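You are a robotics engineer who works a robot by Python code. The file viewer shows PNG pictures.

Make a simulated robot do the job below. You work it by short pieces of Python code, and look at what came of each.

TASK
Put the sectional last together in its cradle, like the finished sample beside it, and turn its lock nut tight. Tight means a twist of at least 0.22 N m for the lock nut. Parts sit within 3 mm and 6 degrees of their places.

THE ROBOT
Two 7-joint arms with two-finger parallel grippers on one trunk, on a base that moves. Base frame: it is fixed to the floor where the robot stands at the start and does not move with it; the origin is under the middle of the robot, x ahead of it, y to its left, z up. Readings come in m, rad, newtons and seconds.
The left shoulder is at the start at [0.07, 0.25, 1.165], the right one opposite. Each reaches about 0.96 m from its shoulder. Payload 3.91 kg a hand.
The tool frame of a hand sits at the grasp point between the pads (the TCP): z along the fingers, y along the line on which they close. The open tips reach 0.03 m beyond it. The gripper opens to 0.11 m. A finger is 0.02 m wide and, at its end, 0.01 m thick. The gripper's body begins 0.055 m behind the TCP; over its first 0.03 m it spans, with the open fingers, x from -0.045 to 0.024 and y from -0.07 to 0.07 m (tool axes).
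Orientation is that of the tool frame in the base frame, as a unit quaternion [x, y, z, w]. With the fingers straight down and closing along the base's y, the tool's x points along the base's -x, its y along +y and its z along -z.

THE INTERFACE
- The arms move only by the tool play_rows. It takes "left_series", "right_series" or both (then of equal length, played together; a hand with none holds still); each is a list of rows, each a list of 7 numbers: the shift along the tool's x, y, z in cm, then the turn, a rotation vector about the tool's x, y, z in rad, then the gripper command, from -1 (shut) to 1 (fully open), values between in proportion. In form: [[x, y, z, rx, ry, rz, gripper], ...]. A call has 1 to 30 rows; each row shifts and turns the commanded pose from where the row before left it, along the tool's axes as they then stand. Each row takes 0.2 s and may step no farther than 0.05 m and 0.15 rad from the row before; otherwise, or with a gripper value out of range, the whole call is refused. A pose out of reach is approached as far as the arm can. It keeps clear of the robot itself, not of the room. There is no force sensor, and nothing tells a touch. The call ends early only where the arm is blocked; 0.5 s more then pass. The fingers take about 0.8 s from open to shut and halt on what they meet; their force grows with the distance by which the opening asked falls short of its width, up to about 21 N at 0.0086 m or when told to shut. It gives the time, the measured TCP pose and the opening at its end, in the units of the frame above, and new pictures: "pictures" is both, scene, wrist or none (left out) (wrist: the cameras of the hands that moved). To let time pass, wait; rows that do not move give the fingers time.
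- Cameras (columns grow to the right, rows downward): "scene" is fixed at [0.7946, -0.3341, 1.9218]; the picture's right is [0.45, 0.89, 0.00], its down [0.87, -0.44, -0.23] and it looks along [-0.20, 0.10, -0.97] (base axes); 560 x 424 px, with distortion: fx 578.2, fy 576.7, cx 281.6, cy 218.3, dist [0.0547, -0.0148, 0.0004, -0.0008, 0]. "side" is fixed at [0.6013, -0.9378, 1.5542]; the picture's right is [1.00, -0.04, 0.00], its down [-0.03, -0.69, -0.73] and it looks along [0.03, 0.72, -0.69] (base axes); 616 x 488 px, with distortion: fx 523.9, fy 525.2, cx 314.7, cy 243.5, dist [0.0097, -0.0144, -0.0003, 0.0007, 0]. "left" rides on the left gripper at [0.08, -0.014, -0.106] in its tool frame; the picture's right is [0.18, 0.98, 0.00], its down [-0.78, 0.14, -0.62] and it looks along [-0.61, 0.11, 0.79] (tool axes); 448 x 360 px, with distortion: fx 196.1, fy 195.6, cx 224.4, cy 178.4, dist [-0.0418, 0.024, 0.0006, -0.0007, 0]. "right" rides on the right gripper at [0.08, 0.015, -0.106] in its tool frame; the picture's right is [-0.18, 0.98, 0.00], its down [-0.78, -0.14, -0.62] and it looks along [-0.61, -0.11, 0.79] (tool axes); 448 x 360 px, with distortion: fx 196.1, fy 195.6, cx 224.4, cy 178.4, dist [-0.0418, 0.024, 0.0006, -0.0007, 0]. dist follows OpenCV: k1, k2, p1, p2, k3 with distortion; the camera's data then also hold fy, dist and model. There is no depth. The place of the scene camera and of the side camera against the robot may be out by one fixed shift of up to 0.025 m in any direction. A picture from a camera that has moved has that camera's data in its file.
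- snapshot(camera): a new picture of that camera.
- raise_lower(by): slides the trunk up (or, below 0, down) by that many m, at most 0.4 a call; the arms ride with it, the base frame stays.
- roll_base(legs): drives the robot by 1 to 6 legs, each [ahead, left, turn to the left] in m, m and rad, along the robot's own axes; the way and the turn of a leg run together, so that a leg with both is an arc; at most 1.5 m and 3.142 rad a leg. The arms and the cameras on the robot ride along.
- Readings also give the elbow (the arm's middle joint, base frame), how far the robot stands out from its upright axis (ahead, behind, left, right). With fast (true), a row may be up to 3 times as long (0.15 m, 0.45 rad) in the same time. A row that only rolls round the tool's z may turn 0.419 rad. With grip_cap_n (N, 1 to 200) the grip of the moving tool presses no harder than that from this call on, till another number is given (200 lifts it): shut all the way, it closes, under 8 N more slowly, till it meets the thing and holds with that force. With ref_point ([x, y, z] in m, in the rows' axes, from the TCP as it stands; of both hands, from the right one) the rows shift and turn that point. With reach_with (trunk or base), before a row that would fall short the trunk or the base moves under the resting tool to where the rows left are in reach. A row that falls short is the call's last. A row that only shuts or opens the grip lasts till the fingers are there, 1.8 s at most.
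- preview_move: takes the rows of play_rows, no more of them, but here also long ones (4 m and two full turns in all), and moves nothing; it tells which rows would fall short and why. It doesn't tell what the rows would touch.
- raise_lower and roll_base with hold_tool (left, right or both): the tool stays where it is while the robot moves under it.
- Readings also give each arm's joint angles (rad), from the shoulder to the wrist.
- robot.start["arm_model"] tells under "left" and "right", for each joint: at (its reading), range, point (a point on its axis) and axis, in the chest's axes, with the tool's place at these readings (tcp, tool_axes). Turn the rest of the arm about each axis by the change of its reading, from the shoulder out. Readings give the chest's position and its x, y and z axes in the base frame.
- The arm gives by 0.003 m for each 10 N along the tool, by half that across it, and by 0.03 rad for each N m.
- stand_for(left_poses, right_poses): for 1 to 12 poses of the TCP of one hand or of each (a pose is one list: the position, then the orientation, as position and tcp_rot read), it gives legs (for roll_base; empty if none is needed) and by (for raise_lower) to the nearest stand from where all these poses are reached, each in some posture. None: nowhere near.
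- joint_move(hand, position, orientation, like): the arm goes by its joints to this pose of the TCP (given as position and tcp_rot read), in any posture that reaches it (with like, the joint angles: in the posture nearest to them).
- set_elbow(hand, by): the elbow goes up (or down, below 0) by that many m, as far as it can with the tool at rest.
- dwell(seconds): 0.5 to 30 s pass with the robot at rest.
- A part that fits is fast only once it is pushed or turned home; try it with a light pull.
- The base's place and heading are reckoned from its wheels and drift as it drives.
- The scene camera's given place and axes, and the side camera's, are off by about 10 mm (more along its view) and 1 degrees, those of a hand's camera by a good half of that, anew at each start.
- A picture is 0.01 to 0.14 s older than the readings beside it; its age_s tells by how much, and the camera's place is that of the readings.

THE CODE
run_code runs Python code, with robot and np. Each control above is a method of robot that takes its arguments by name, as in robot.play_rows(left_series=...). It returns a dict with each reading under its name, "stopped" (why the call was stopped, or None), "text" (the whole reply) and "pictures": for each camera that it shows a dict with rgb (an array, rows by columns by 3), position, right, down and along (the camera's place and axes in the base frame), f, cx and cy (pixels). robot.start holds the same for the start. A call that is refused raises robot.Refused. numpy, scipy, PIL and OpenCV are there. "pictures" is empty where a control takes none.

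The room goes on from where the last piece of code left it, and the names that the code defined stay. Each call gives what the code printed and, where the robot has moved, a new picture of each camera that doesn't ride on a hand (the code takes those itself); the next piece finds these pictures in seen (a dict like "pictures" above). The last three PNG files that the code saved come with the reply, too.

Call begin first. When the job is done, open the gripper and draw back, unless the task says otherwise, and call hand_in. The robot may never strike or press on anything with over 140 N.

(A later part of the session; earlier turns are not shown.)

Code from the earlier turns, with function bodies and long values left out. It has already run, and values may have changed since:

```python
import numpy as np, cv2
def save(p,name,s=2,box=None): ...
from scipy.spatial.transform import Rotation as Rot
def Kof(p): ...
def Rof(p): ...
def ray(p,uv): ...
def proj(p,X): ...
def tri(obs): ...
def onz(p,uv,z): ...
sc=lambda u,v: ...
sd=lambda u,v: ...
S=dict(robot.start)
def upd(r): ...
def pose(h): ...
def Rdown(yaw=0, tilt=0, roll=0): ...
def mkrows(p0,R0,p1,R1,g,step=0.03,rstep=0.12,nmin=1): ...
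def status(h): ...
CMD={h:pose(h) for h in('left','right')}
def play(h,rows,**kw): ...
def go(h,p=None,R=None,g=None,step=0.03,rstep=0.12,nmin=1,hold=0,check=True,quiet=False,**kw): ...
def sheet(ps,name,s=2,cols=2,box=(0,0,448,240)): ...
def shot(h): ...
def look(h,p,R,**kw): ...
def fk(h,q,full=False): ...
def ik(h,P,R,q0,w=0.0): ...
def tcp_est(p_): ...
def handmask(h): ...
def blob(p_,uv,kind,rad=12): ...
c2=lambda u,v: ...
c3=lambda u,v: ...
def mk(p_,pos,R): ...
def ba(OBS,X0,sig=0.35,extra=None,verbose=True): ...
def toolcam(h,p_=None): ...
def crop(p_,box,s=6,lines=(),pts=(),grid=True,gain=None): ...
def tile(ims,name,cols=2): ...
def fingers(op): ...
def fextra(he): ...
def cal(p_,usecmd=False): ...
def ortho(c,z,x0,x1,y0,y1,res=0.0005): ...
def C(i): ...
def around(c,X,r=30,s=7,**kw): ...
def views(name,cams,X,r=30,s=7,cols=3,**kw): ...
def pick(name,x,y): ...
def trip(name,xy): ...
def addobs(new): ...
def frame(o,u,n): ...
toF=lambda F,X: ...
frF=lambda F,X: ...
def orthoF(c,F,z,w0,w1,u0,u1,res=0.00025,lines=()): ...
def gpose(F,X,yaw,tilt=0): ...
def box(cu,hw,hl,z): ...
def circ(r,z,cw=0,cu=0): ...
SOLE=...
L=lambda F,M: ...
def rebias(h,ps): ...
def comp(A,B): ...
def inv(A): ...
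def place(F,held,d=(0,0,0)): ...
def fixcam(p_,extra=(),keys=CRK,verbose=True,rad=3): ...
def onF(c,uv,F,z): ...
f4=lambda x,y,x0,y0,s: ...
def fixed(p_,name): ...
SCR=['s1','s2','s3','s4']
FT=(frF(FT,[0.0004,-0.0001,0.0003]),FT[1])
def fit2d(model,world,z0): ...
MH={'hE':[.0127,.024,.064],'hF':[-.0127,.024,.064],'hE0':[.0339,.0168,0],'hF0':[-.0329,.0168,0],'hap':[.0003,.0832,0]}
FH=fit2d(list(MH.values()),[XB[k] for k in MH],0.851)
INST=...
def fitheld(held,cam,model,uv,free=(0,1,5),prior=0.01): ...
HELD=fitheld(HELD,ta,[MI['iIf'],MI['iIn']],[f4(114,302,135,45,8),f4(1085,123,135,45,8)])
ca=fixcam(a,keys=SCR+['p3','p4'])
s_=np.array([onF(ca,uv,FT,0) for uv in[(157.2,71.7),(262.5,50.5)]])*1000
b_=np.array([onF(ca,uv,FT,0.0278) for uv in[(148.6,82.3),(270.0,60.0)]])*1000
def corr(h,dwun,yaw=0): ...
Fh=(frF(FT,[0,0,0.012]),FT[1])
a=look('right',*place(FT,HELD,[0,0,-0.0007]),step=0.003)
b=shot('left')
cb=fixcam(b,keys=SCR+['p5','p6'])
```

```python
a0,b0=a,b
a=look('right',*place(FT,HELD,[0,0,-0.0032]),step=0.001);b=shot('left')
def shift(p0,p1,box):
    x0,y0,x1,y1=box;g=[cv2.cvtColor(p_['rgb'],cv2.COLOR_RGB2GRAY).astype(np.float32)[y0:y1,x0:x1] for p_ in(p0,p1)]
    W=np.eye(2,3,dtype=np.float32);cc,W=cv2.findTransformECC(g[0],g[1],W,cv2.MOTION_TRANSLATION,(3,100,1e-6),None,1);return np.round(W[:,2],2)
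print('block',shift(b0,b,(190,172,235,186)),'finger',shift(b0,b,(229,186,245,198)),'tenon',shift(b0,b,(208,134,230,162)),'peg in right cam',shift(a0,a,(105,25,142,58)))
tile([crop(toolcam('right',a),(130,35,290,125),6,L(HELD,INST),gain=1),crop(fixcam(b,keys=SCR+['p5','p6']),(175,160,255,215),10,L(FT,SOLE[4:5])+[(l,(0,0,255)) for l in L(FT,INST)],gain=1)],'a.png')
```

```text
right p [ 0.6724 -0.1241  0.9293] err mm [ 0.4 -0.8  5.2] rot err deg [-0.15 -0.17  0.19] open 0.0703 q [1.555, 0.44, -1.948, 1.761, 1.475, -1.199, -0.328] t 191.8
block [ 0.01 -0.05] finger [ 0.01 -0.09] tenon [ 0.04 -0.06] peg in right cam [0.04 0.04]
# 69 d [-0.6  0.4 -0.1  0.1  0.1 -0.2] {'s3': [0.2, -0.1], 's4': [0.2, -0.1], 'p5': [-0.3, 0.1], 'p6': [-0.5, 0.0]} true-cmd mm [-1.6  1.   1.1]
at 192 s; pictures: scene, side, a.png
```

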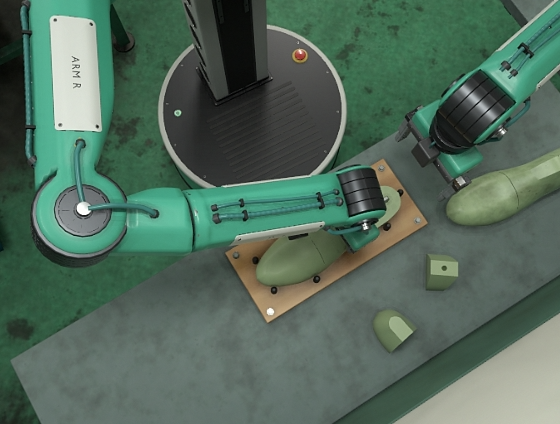

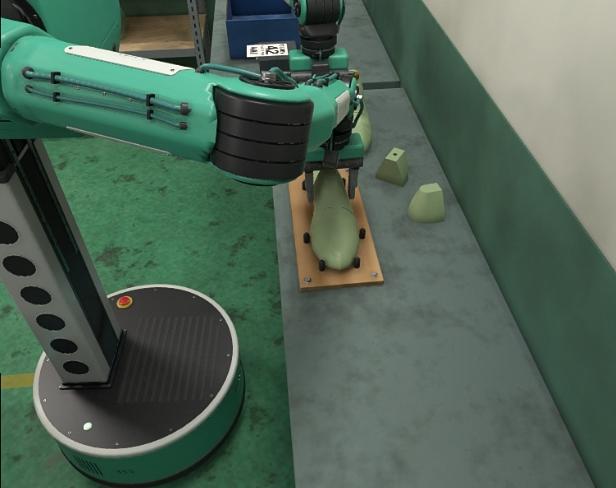

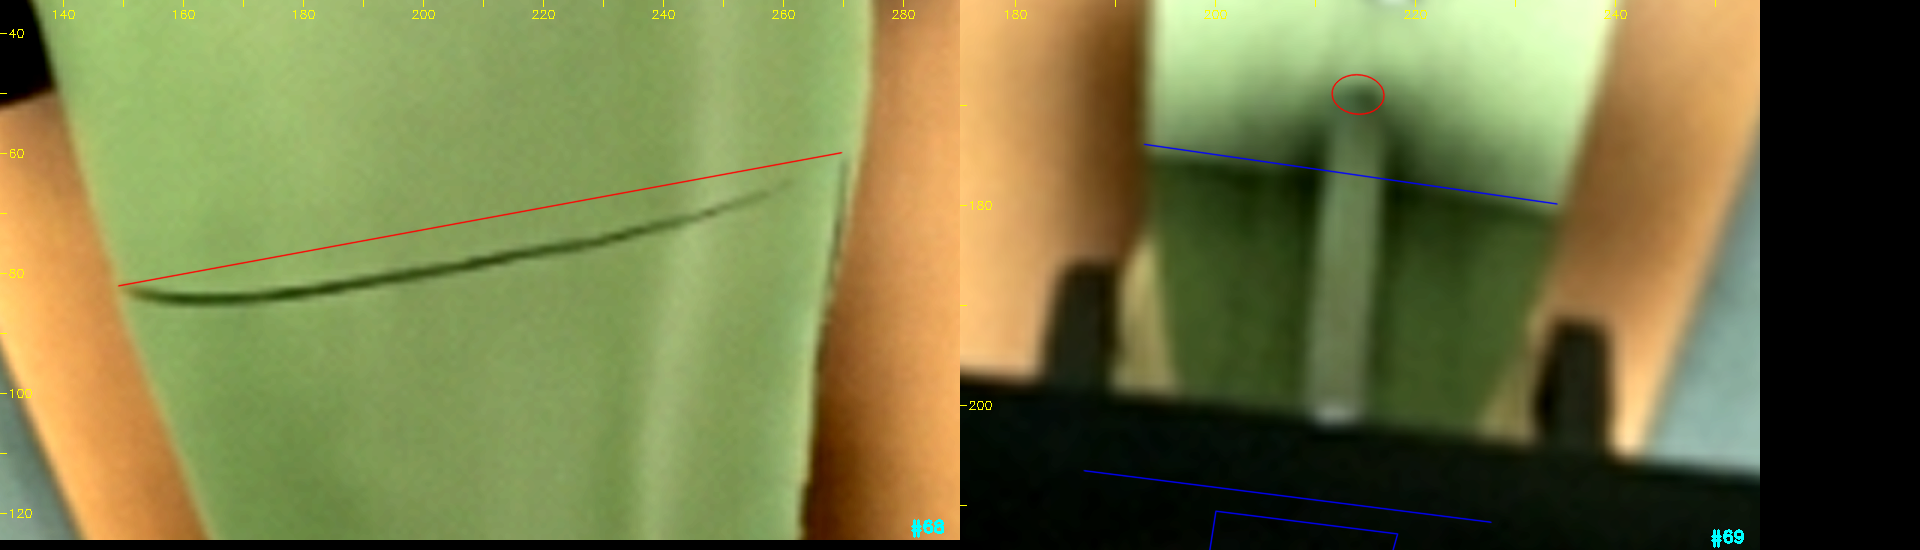

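```python
go('right',*place(FT,HELD,[0,0,0.0005]),step=0.002,hold=1)
go('right',g=0.6,hold=2);go('right',g=1)
go('left',[0.60,0.20,1.08],Rdown(-30))
a=look('right',CMD['right'][0]+[0,0,0.11],None,step=0.02)
b=look('right',[0.66,-0.12,1.05],Rdown(5,0))
c=look('right',[0.60,-0.13,0.99],Rdown(5,-40))
V=[fixcam(p_,keys=SCR+['p3','p5']) for p_ in(a,b,c)]
views('a.png',V[1:],frF(FT,[0,-.04,.02]),(110,65),5.5,1,lines=L(FT,INST[2:]+SOLE[4:6]),gain=1)
```

```text
right p [ 0.6724 -0.1242  0.9293] err mm [ 0.4 -0.9  1.5] rot err deg [-0.15 -0.17  0.19] open 0.0703 q [1.557, 0.442, -1.948, 1.763, 1.473, -1.197, -0.328] t 192.5
right p [ 0.6711 -0.1257  0.9285] err mm [-0.9 -2.4  0.7] rot err deg [-0.08 -0.08  0.19] open 0.0884 q [1.553, 0.442, -1.95, 1.765, 1.471, -1.196, -0.325] t 193.5
right p [ 0.6714 -0.1259  0.9287] err mm [-0.6 -2.6  0.9] rot err deg [-0.17  0.15  0.03] open 0.1103 q [1.553, 0.442, -1.948, 1.763, 1.473, -1.197, -0.328] t 194.1
left p [0.6005 0.2024 1.0821] err mm [0.5 2.4 2.1] rot err deg [-0.13  0.39 -0.02] open 0.11 q [1.3, 1.002, -1.244, 2.169, 1.508, -1.73, 0.616] t 196.5
right p [ 0.6723 -0.1235  1.0363] err mm [ 0.3 -0.2 -1.5] rot err deg [-0.17  0.15  0.03] open 0.1103 q [1.719, 0.483, -1.84, 1.834, 1.644, -1.346, -0.346] t 198.4
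right p [ 0.6596 -0.1215  1.0507] err mm [-0.4 -1.5  0.7] rot err deg [0.1  0.35 0.27] open 0.1103 q [1.768, 0.48, -1.874, 1.869, 1.681, -1.319, 1.258] t 201.9
right p [ 0.6    -0.1323  0.9903] err mm [ 0.  -2.3  0.3] rot err deg [-0.08  0.19  0.22] open 0.1103 q [1.691, 0.473, -2.112, 2.337, 0.611, -1.391, 2.016] t 203.8
# 70 d [-0.7 -0.3  0.9 -0.1  0.3 -0.7] {'s3': [-0.2, -0.1], 's4': [0.1, 0.1], 'p3': [0.4, -0.1], 'p5': [-0.2, 0.2]} true-cmd mm [-0.2 -0.7 -0.5]
# 71 d [ 0.2  0.6 -0.6  0.2 -0.2  0.2] {'s1': [0.2, 0.2], 's2': [0.1, 0.1], 's4': [-0.1, 0.7], 'p3': [-1.2, -0.6], 'p5': [0.4, -1.5]} true-cmd mm [-0.2 -0.9  0.4]
# 72 d [ 0.4 -0.6 -0.4 -0.3 -0.1  0.8] {'s1': [0.2, 0.3], 'p3': [-1.6, -0.4]} true-cmd mm [ 0.4 -2.4 -0.2]
at 204 s; pictures: scene, side, a.png
```

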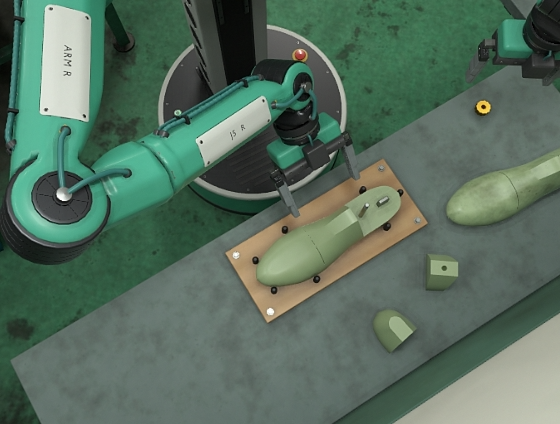

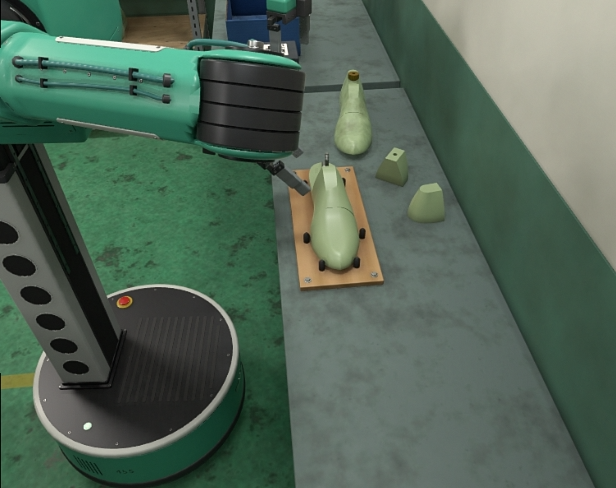

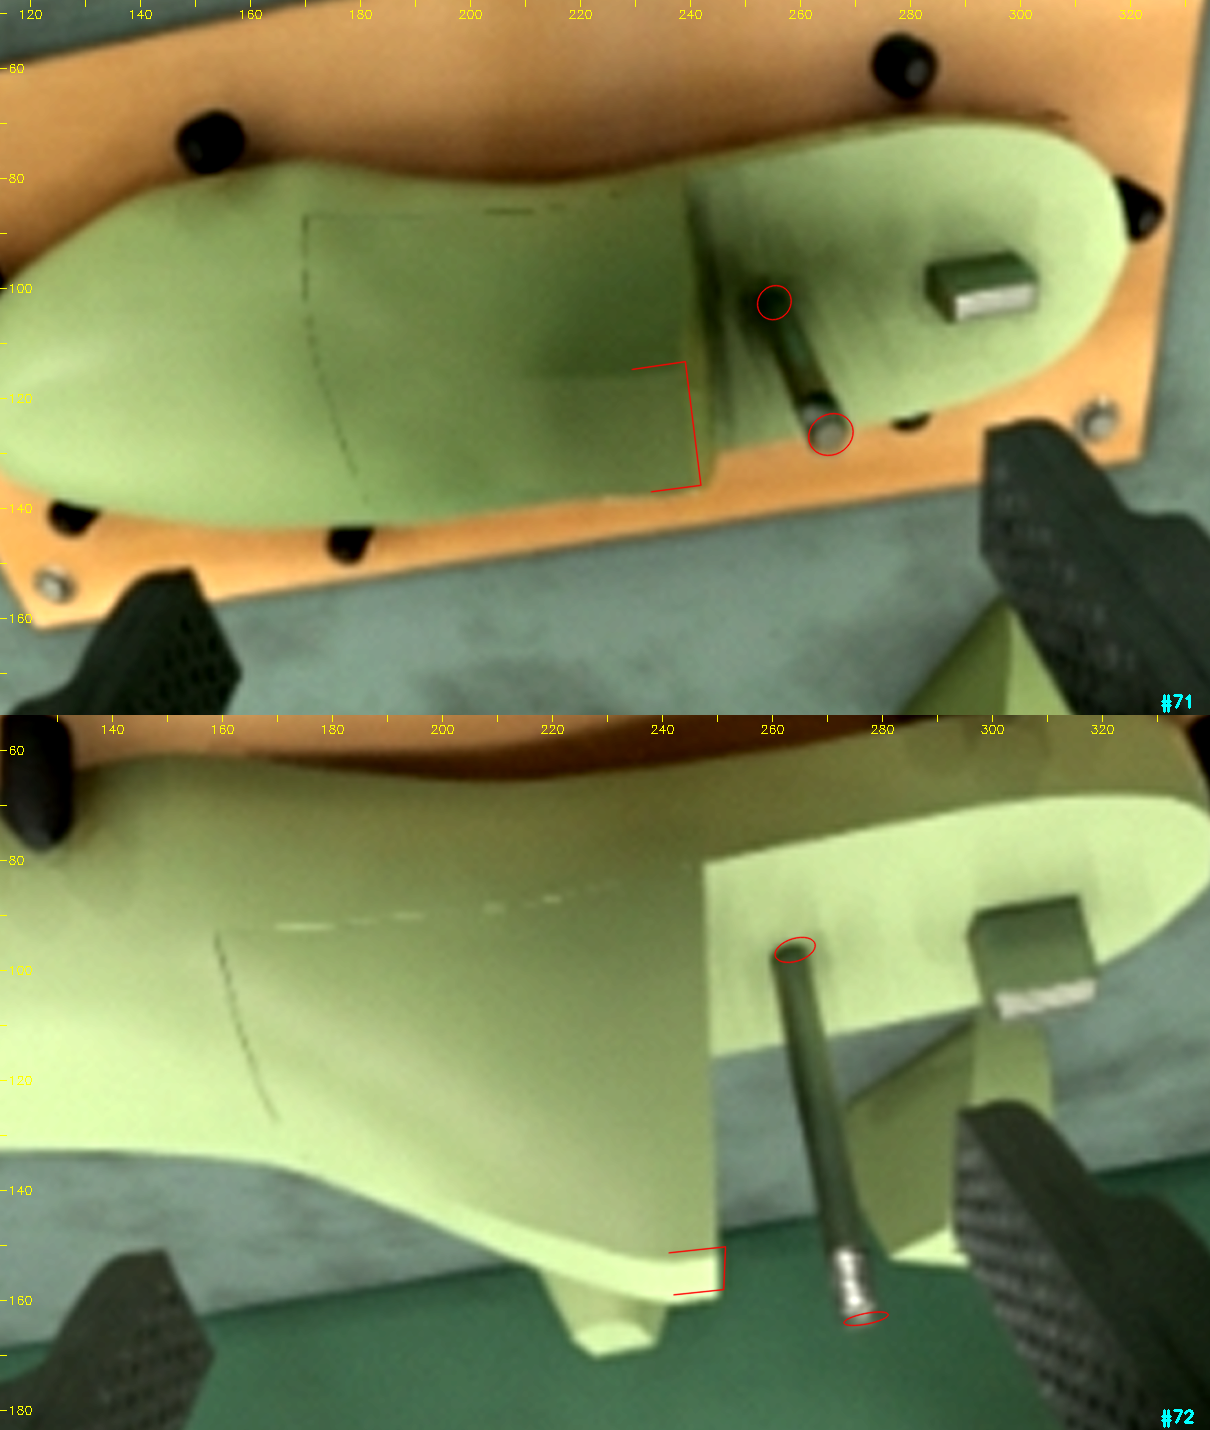

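```python
FT=(frF(FT,[0,-0.0004,0.001]),FT[1])
t_=np.linspace(0,np.pi,13)
HEEL=[np.array([MH['hE0'],MH['hF0']]),np.array([[.0127,.05,.064],MH['hE'],MH['hF'],[-.0127,.05,.064]]),np.array([[-.005,.081,0],[0,.0832,0],[.005,.081,0]])]
GH=([0.0005,0.039,0.0352],-90,-10)
for F,dz in((FH,0),(FT,0),(FT,0.09)):
    P,R=gpose(F,np.array(GH[0])+[0,0,dz],*GH[1:]);print(P,ik('right',P,R,np.array([1.7,.4,-1.9,1.6,1.6,-1.3,2])))
go('right',[0.62,-0.13,1.07],Rdown(5,-20))
go('right',[0.78,-0.13,1.05],Rdown(13,-10))
corr('right',[0,-1,0],0.2)
a=look('right',*gpose(FH,np.array(GH[0])+[0,0.015,0.085],*GH[1:]));print(S['stands out'],S['robot x, y, heading'])
tile([crop(cal(a),(150,60,300,200),7,L(FH,HEEL))],'a.png',1)
```

```text
[ 0.874  -0.1175  0.8862] (array([ 1.4513,  0.2128, -1.9146,  1.0336,  1.5505, -1.0499,  0.6324]), np.float64(1.089408421368364e-05), np.float64(0.6141919123307258))
[ 0.6634 -0.0387  0.9308] (array([ 1.7074,  0.0944, -2.1223,  1.6092,  1.6683, -1.2021,  2.954 ]), np.float64(2.122582211210955e-05), np.float64(0.047974184960717814))
[ 0.6634 -0.0387  1.0208] (array([ 1.8704,  0.1237, -2.0693,  1.6692,  1.8108, -1.2709,  2.9164]), np.float64(2.2539031261004604e-05), np.float64(0.08558828291512688))
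right p [ 0.6205 -0.1315  1.0716] err mm [ 0.5 -1.5  1.6] rot err deg [0.   0.06 0.24] open 0.1103 q [1.873, 0.541, -1.937, 2.196, 1.297, -1.25, 1.616] t 205.0
right p [ 0.7812 -0.1311  1.0513] err mm [ 1.2 -1.1  1.3] rot err deg [-0.26  0.27  0.12] open 0.1103 q [1.761, 0.431, -1.906, 1.588, 1.6, -1.21, 0.918] t 206.6
right p [ 0.8614 -0.1198  0.9716] err mm [2.  1.2 0.4] rot err deg [-0.05  0.05 -0.  ] open 0.1103 q [1.597, 0.283, -1.915, 1.213, 1.597, -1.127, 0.709] t 208.2
[0.768, 0.29, 0.654, 0.427] [0.1322, -0.0486, -0.002]
at 208 s; pictures: scene, side, a.png
```

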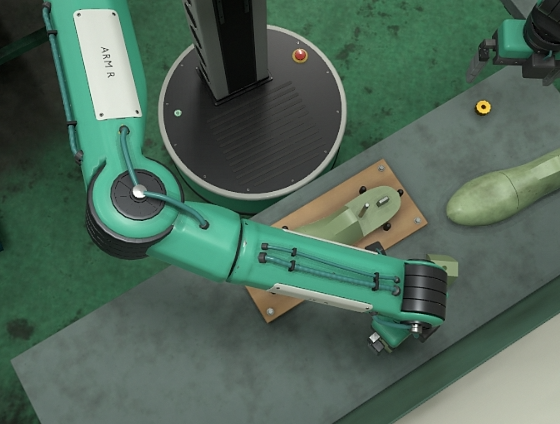

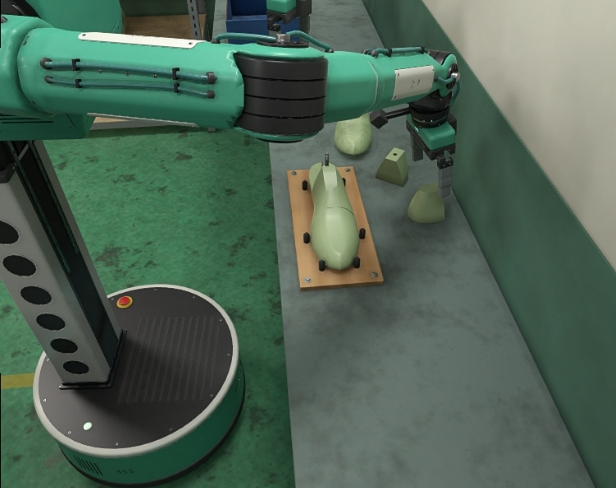

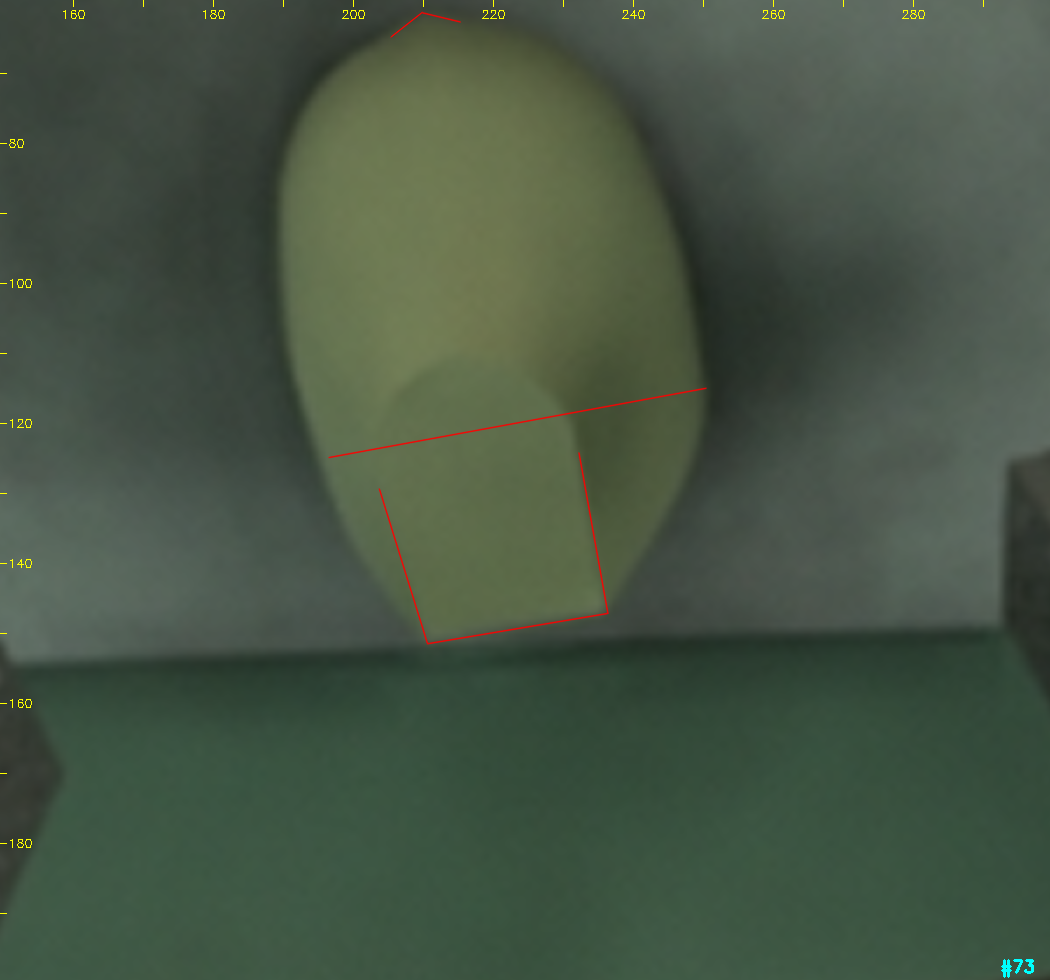

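```python
go('right',*gpose(FH,np.array(GH[0])+[0,0,0.075],*GH[1:]),g=0.62,step=0.01)
a=look('right',*gpose(FH,GH[0],*GH[1:]),step=0.012);print(S['stands out'])
HELD=comp(inv(CMD['right']),FH)
go('right',g=0.33,hold=1);go('right',g=-1,hold=2);b=shot('right')
c=look('right',CMD['right'][0]+[0,0,0.02],None,step=0.007)
tile([crop(toolcam('right',p_),(150,70,300,215),4,L(HELD,HEEL),gain=1) for p_ in(a,b,c)],'a.png',3)
```

```text
right p [ 0.8748 -0.1171  0.9616] err mm [0.8 0.4 0.4] rot err deg [-0.08  0.4  -0.11] open 0.089 q [1.569, 0.248, -1.906, 1.131, 1.604, -1.127, 0.663] t 208.9
right p [ 0.8729 -0.1163  0.8856] err mm [-1.1  1.2 -0.6] rot err deg [-0.07  0.17 -0.  ] open 0.089 q [1.459, 0.206, -1.937, 1.038, 1.562, -1.037, 0.644] t 210.9
[0.781, 0.29, 0.654, 0.398]
right p [ 0.8734 -0.1141  0.8842] err mm [-0.6  3.4 -2. ] rot err deg [-0.3   0.25 -0.13] open 0.073 q [1.457, 0.204, -1.936, 1.033, 1.564, -1.038, 0.639] t 211.7
right p [ 0.8746 -0.1157  0.8849] err mm [ 0.6  1.8 -1.3] rot err deg [ 0.17  0.2  -0.1 ] open 0.0644 q [1.457, 0.209, -1.934, 1.04, 1.562, -1.035, 0.642] t 212.7
right p [ 0.8753 -0.1172  0.9058] err mm [ 1.3  0.3 -0.4] rot err deg [ 0.06  0.18 -0.11] open 0.0644 q [1.485, 0.225, -1.92, 1.072, 1.564, -1.065, 0.651] t 214.0
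at 214 s; pictures: scene, side, a.png
```

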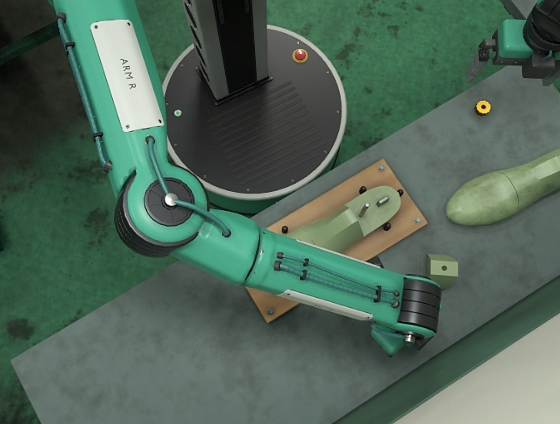

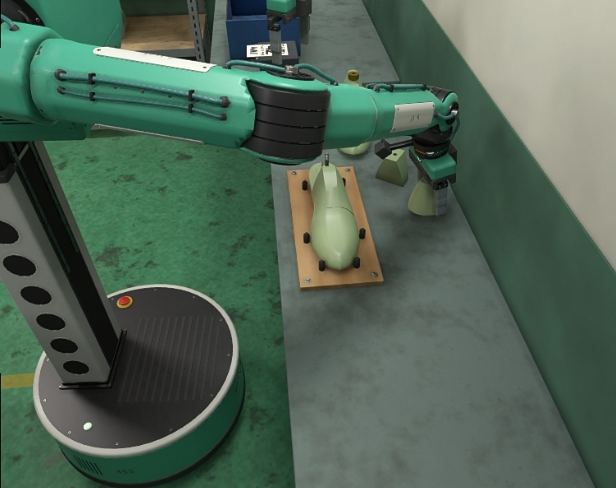

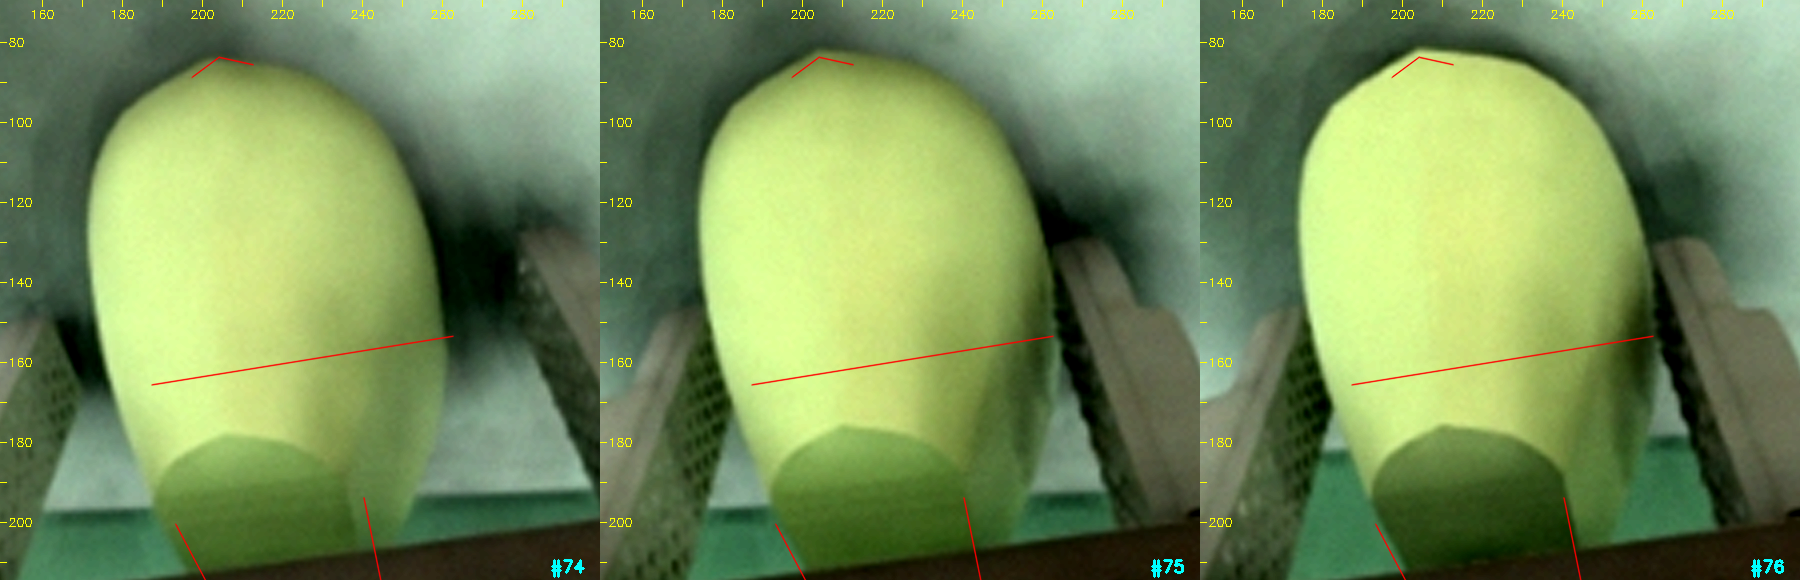

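```python
tc=toolcam('right',c)
HELD=(HELD[0]+[0,0,-0.001],HELD[1])
HELD=fitheld(HELD,tc,[[0,0.0832,0]],[[204.2,81.2]],free=(0,1))
go('right',CMD['right'][0]+[-0.02,0,0.14],None,step=0.02)
go('right',[0.76,-0.08,1.05],Rdown(-30,-10),step=0.02)
go('right',*place(FT,HELD,[0,0,0.115]),step=0.02)
a=look('right',*place(FT,HELD,[0,0,0.028]),step=0.012)
ca=fixcam(a,keys=SCR)
Fh=(frF(FT,[0,0,0.028]),FT[1])
tile([crop(ca,(120,20,330,215),6,L(FT,SOLE[7:])+[(l,(0,0,255)) for l in L(comp(ca['T'],HELD),HEEL)],gain=1)],'a.png',1)
```

```text
fit [0.4957 1.7703] res px [-0.  0.]
right p [ 0.8547 -0.1171  1.0473] err mm [0.7 0.4 1.1] rot err deg [0.05 0.18 0.01] open 0.0644 q [1.71, 0.307, -1.881, 1.276, 1.663, -1.222, 0.717] t 216.2
right p [ 0.7606 -0.0796  1.0524] err mm [0.6 0.4 2.4] rot err deg [0.04 0.37 0.1 ] open 0.0644 q [1.792, 0.271, -1.939, 1.55, 1.623, -1.306, 1.773] t 218.1
right p [ 0.6647 -0.0407  1.0444] err mm [ 1.7  0.  -0.4] rot err deg [-0.08  0.36  0.06] open 0.0644 q [1.834, 0.169, -1.962, 1.686, 1.766, -1.379, 2.929] t 220.4
right p [ 0.6619 -0.0396  0.9585] err mm [-1.1  1.1  0.7] rot err deg [-0.    0.31  0.31] open 0.0644 q [1.71, 0.134, -2.044, 1.648, 1.653, -1.281, 2.96] t 222.6
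# 77 d [ 0.4 -1.2 -0.6 -0.2 -0.2 -0.5] {'s3': [-0.0, 0.2], 's4': [0.1, -0.2]} true-cmd mm [-1.2  0.2 -0.2]
at 223 s; pictures: scene, side, a.png
```

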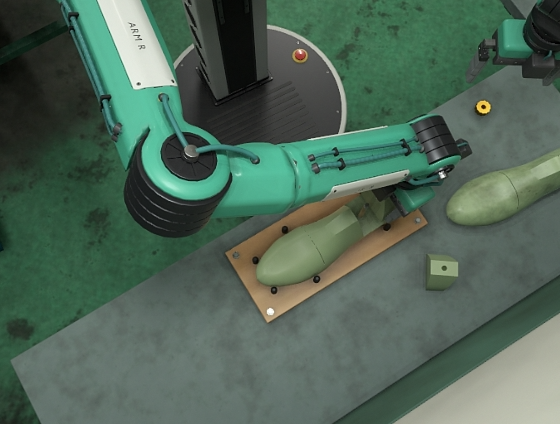

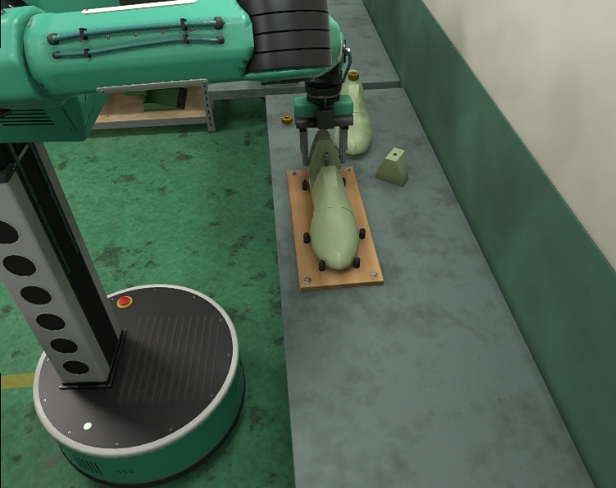

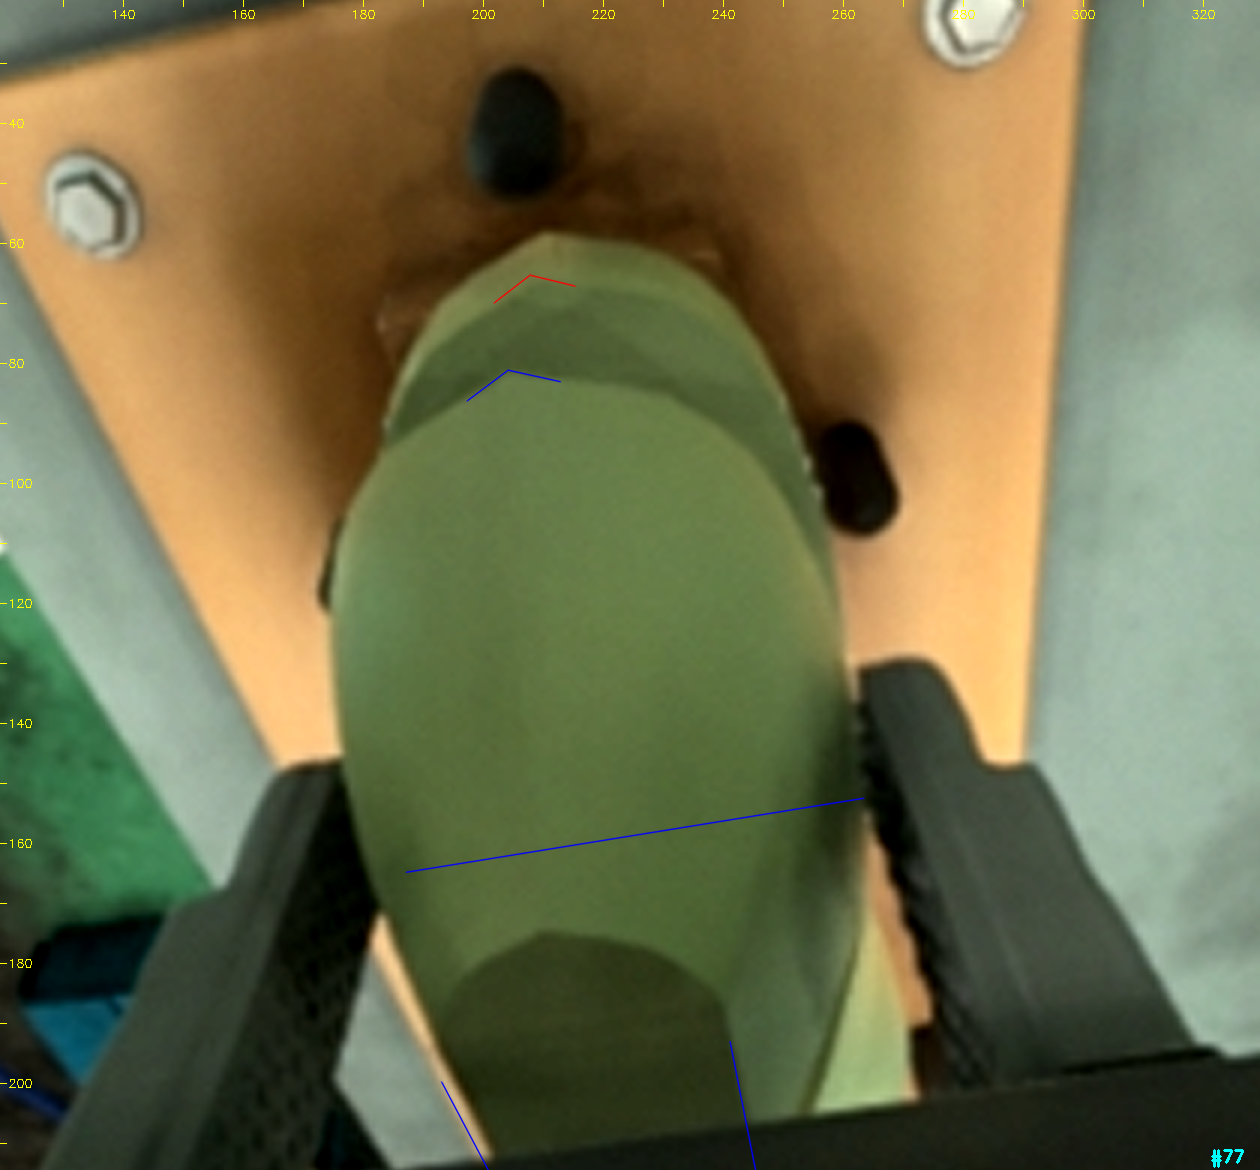

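```python
tile([crop(ca,(180,52,250,100),16,gain=1),orthoF(ca,FT,0.028,-.045,.045,0.01,.11,0.00012),orthoF(ca,FT,0.0,-.045,.045,0.01,.11,0.00012)],'a.png',2)
```

```text
at 223 s; pictures: none, as the robot has not moved
```

View /workdir/runs/start0/a.png

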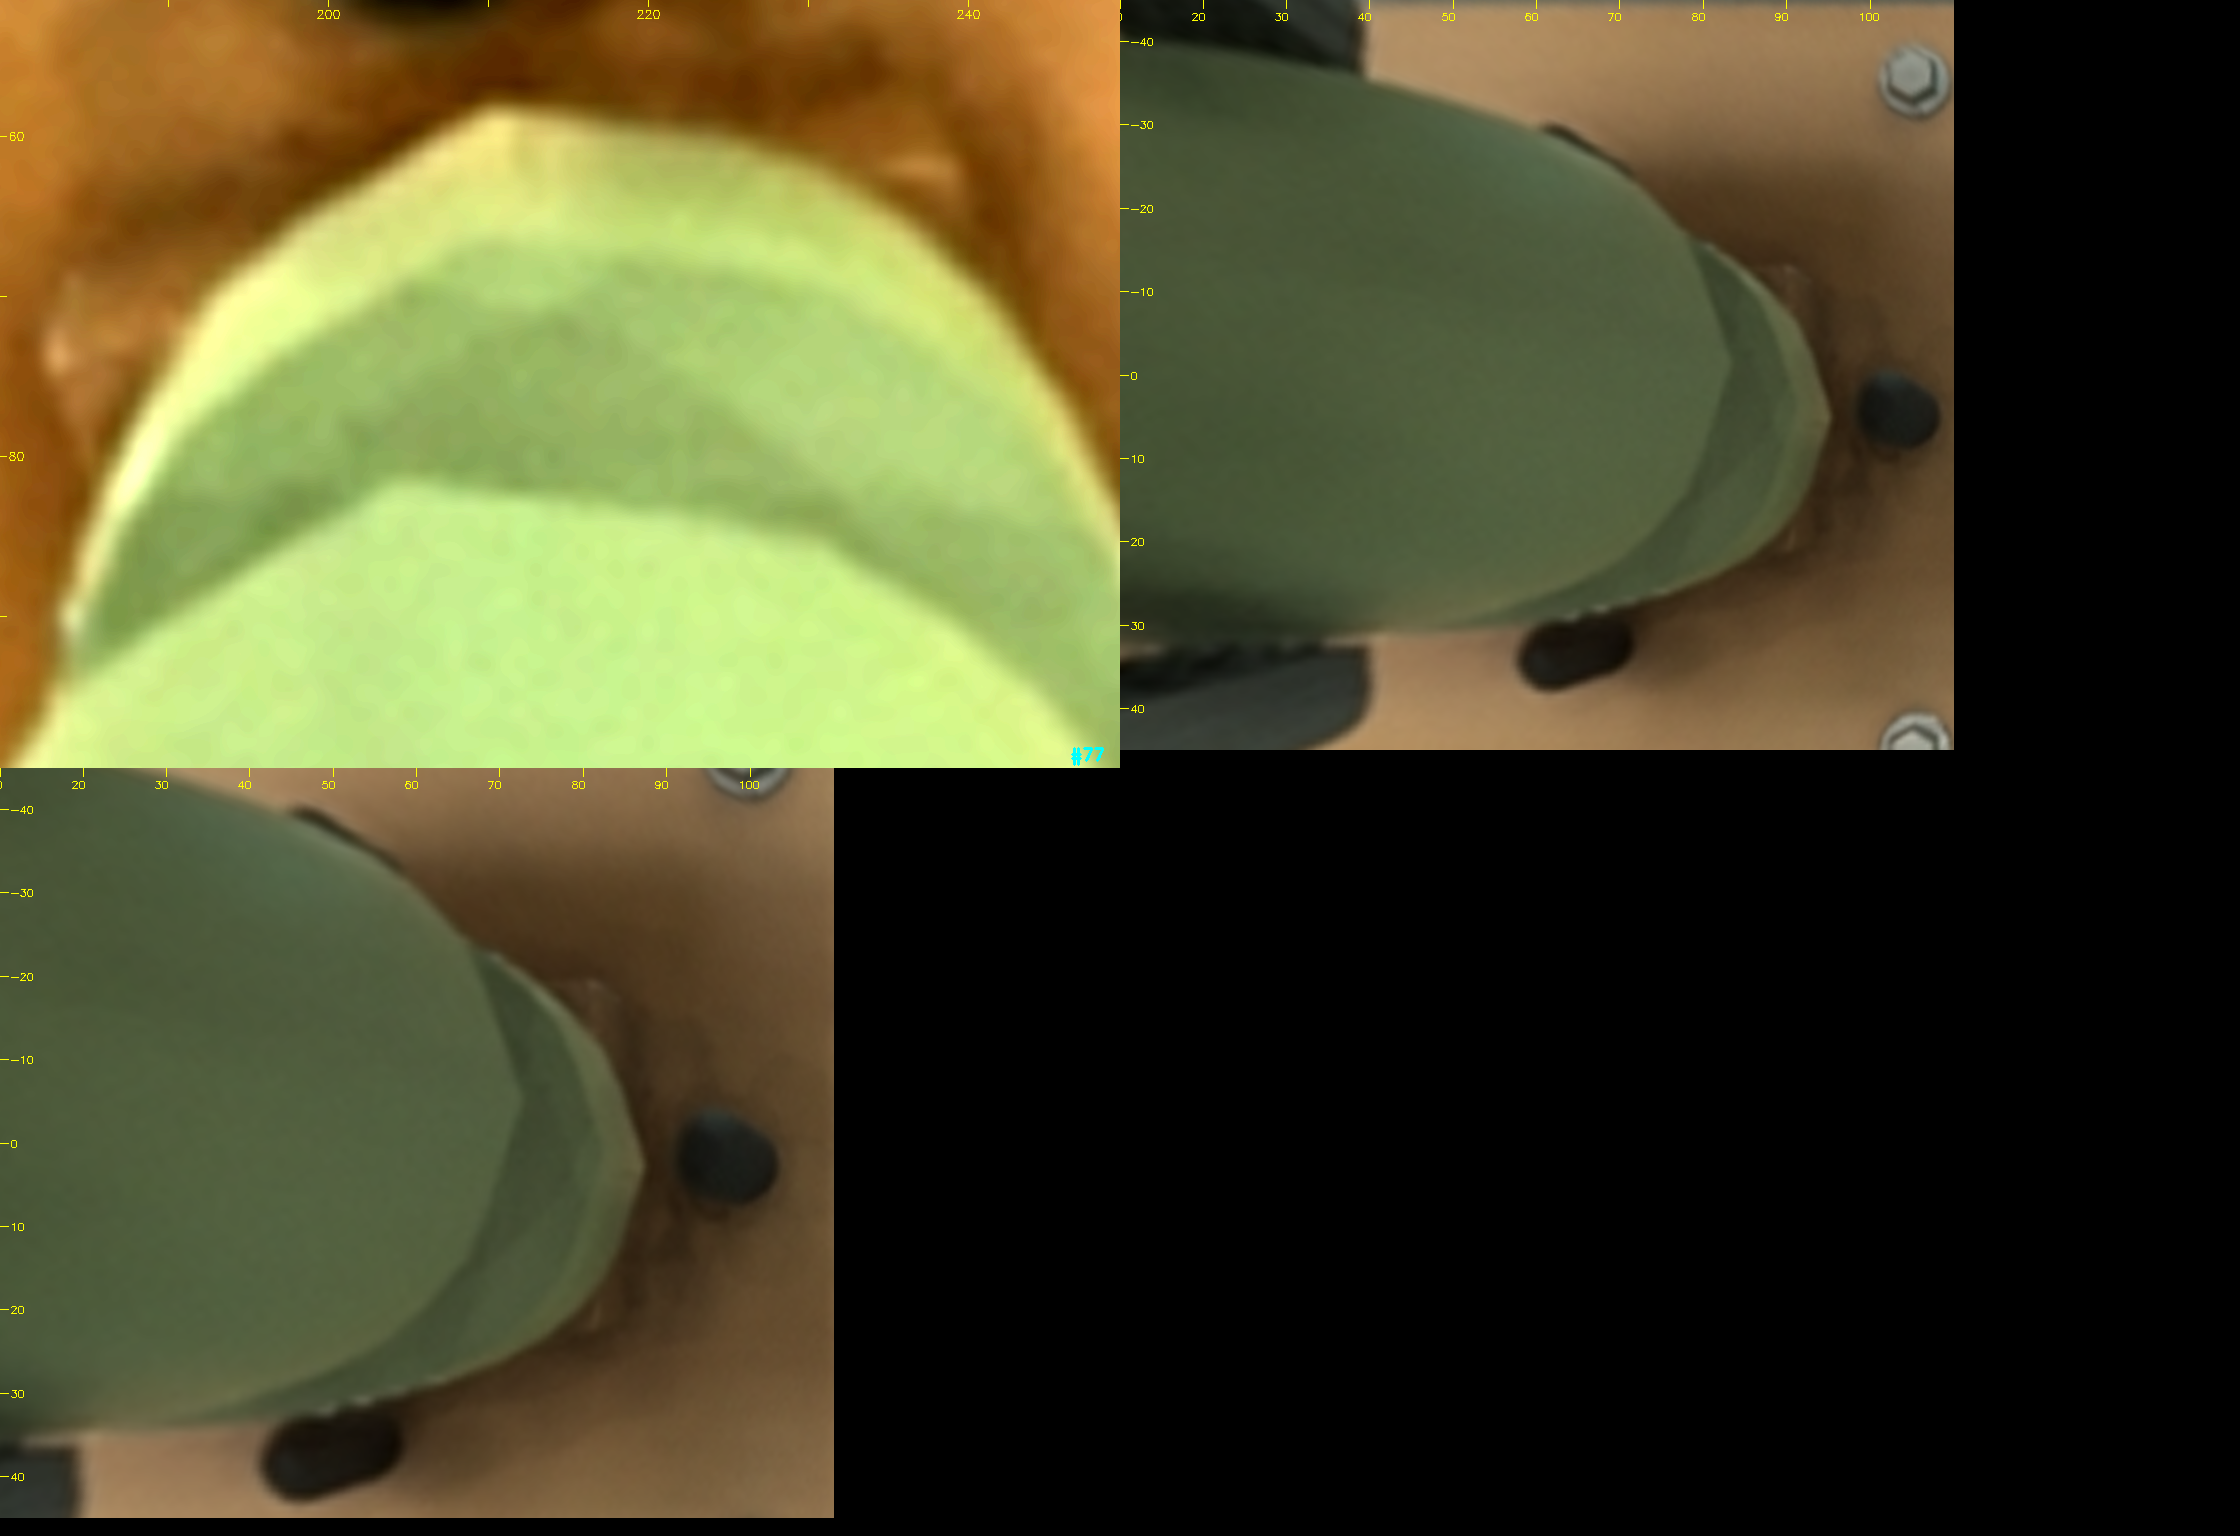

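```python
corr('right',[-1.5,0.5,0],0.2)
a=look('right',*place(FT,HELD,[0,0,0.026]));s1=shot('side')
go('left',[0.52,0.14,1.06],Rdown(-10,-30))
b=look('left',[0.53,0.0,0.98],Rdown(-5,-45))
Fh=(frF(FT,[0,0,0.026]),FT[1]);cb=fixcam(b,keys=SCR)
tile([crop(cb,(130,60,290,190),7,L(FT,SOLE[2:6]+INST[2:])+[(l,(0,0,255)) for l in L(Fh,HEEL)],gain=1),crop(fixed(s1,'side'),(295,120,355,195),12,L(FT,SOLE[5:6]+INST[2:])+[(l,(0,0,255)) for l in L(Fh,HEEL[:2])],gain=1)],'a.png',2)
```

```text
right p [ 0.6643 -0.0417  0.9549] err mm [ 1.3 -1.  -0.9] rot err deg [-0.    0.31  0.31] open 0.0644 q [1.707, 0.134, -2.046, 1.641, 1.649, -1.279, 2.955] t 223.5
PREVIEW: left hand would fall short: row 5, 6 (row 5: joint 4 at its end (1 is at the shoulder); short by 0.014 m and 0.087 rad; the last pose is in reach with the trunk moved by 0.15 m; with reach_with the robot looks for a place from which the rows are in reach)
Traceback (most recent call last):
  File "code48", line 4, in <module>
    go('left',[0.52,0.14,1.06],Rdown(-10,-30))
    ~~^^^^^^^^^^^^^^^^^^^^^^^^^^^^^^^^^^^^^^^^
  File "code5", line 15, in go
    if 'every row is in reach' not in t: print('PREVIEW:',t); raise RuntimeError('not in reach')
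                                                              ^^^^^^^^^^^^^^^^^^^^^^^^^^^^^^^^^^
RuntimeError: not in reach
at 224 s; pictures: scene, side
```

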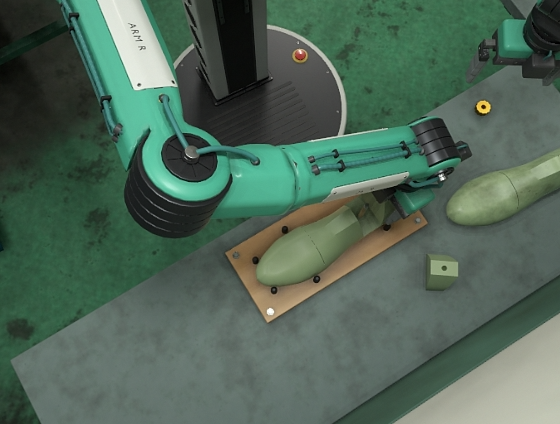

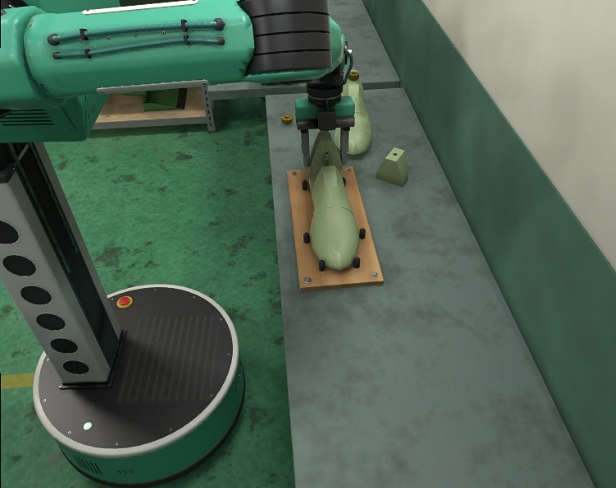

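```python
go('left',[0.54,0.12,1.0],Rdown(-10,-5))
b=look('left',[0.53,-0.01,0.965],Rdown(0,-40))
Fh=(frF(FT,[0,0,0.026]),FT[1]);cb=fixcam(b,keys=SCR)
tile([crop(cb,(110,50,290,190),6,L(FT,SOLE[2:6]+INST[2:])+[(l,(0,0,255)) for l in L(Fh,HEEL)],gain=1),crop(fixed(s1,'side'),(295,120,355,195),12,L(FT,SOLE[5:6]+INST[2:])+[(l,(0,0,255)) for l in L(Fh,HEEL[:2])],gain=1)],'a.png',2)
```

```text
left p [0.5387 0.1208 1.0028] err mm [-1.3  0.8  2.8] rot err deg [-0.01  0.17  0.12] open 0.11 q [1.164, 0.852, -1.356, 2.353, 1.229, -1.663, 1.276] t 225.0
left p [ 0.5279 -0.0076  0.9668] err mm [-2.1  2.4  1.8] rot err deg [-0.19  0.23  0.18] open 0.11 q [1.038, 0.407, -1.667, 2.375, 0.319, -1.92, 1.78] t 226.8
# 80 d [-0.3 -0.7 -1.  -0.1  0.1 -0.1] {'s4': [-0.1, -0.1]} true-cmd mm [-2.7  1.3  0. ]
at 227 s; pictures: scene, side
```

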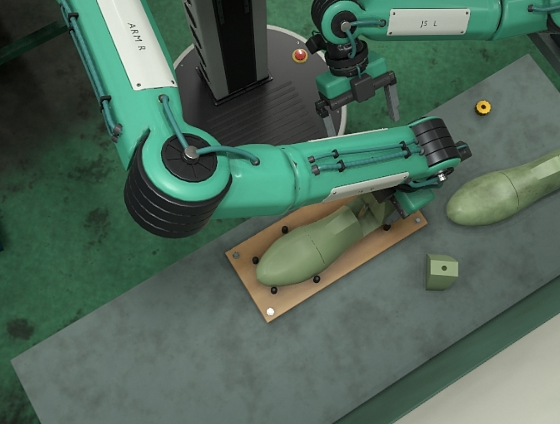

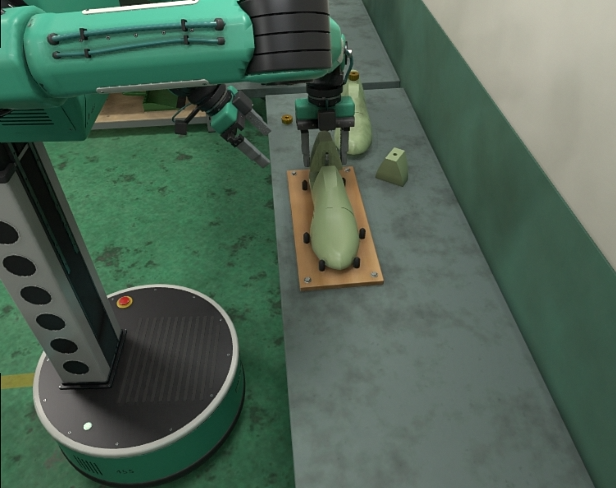

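View /workdir/runs/start0/a.png

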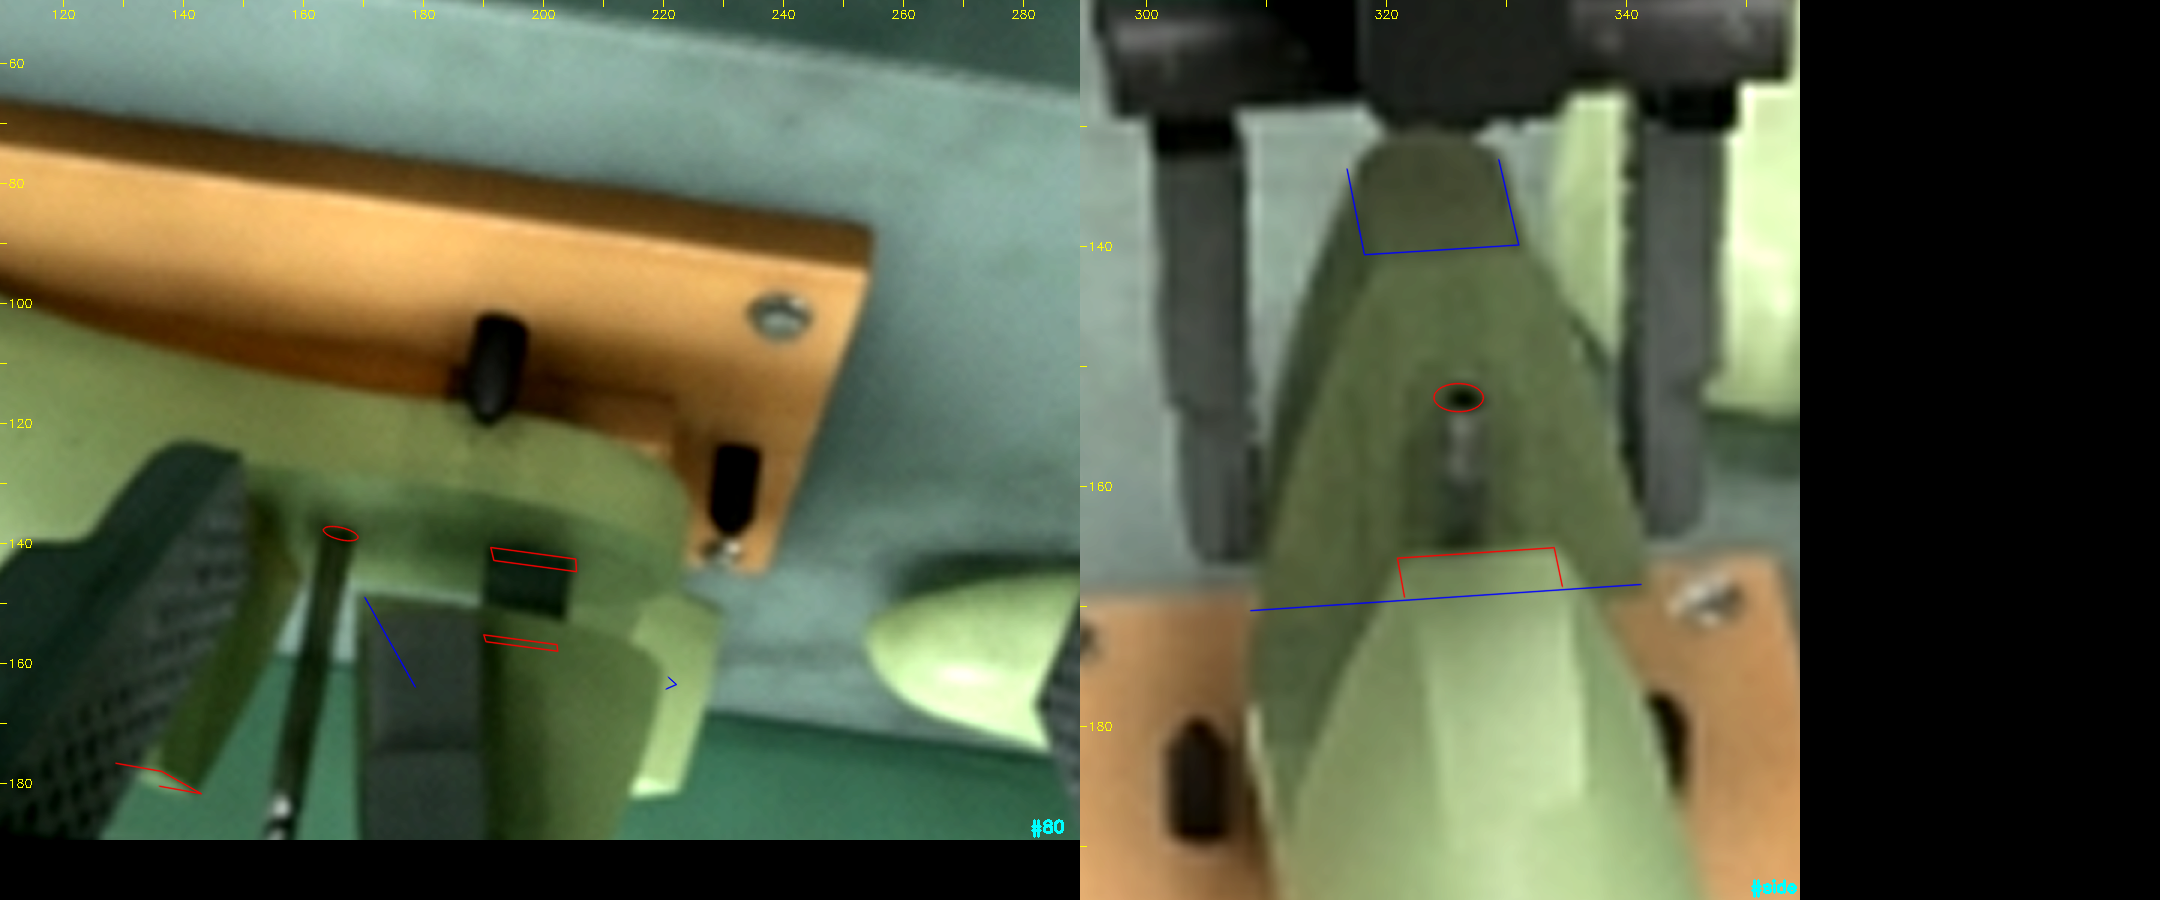

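```python
a=look('right',*place(FT,HELD,[0,0,0.012]),step=0.003);b=shot('left')
tile([crop(toolcam('right',a),(160,50,280,130),7,L(HELD,HEEL[2:]),gain=1),crop(cal(b),(140,110,250,190),7,gain=1)],'a.png',2)
```

```text
right p [ 0.6633 -0.0409  0.9414] err mm [ 0.3 -0.2 -0.4] rot err deg [0.16 0.31 0.31] open 0.0644 q [1.681, 0.127, -2.058, 1.625, 1.63, -1.265, 2.957] t 228.5
at 229 s; pictures: scene, side, a.png
```

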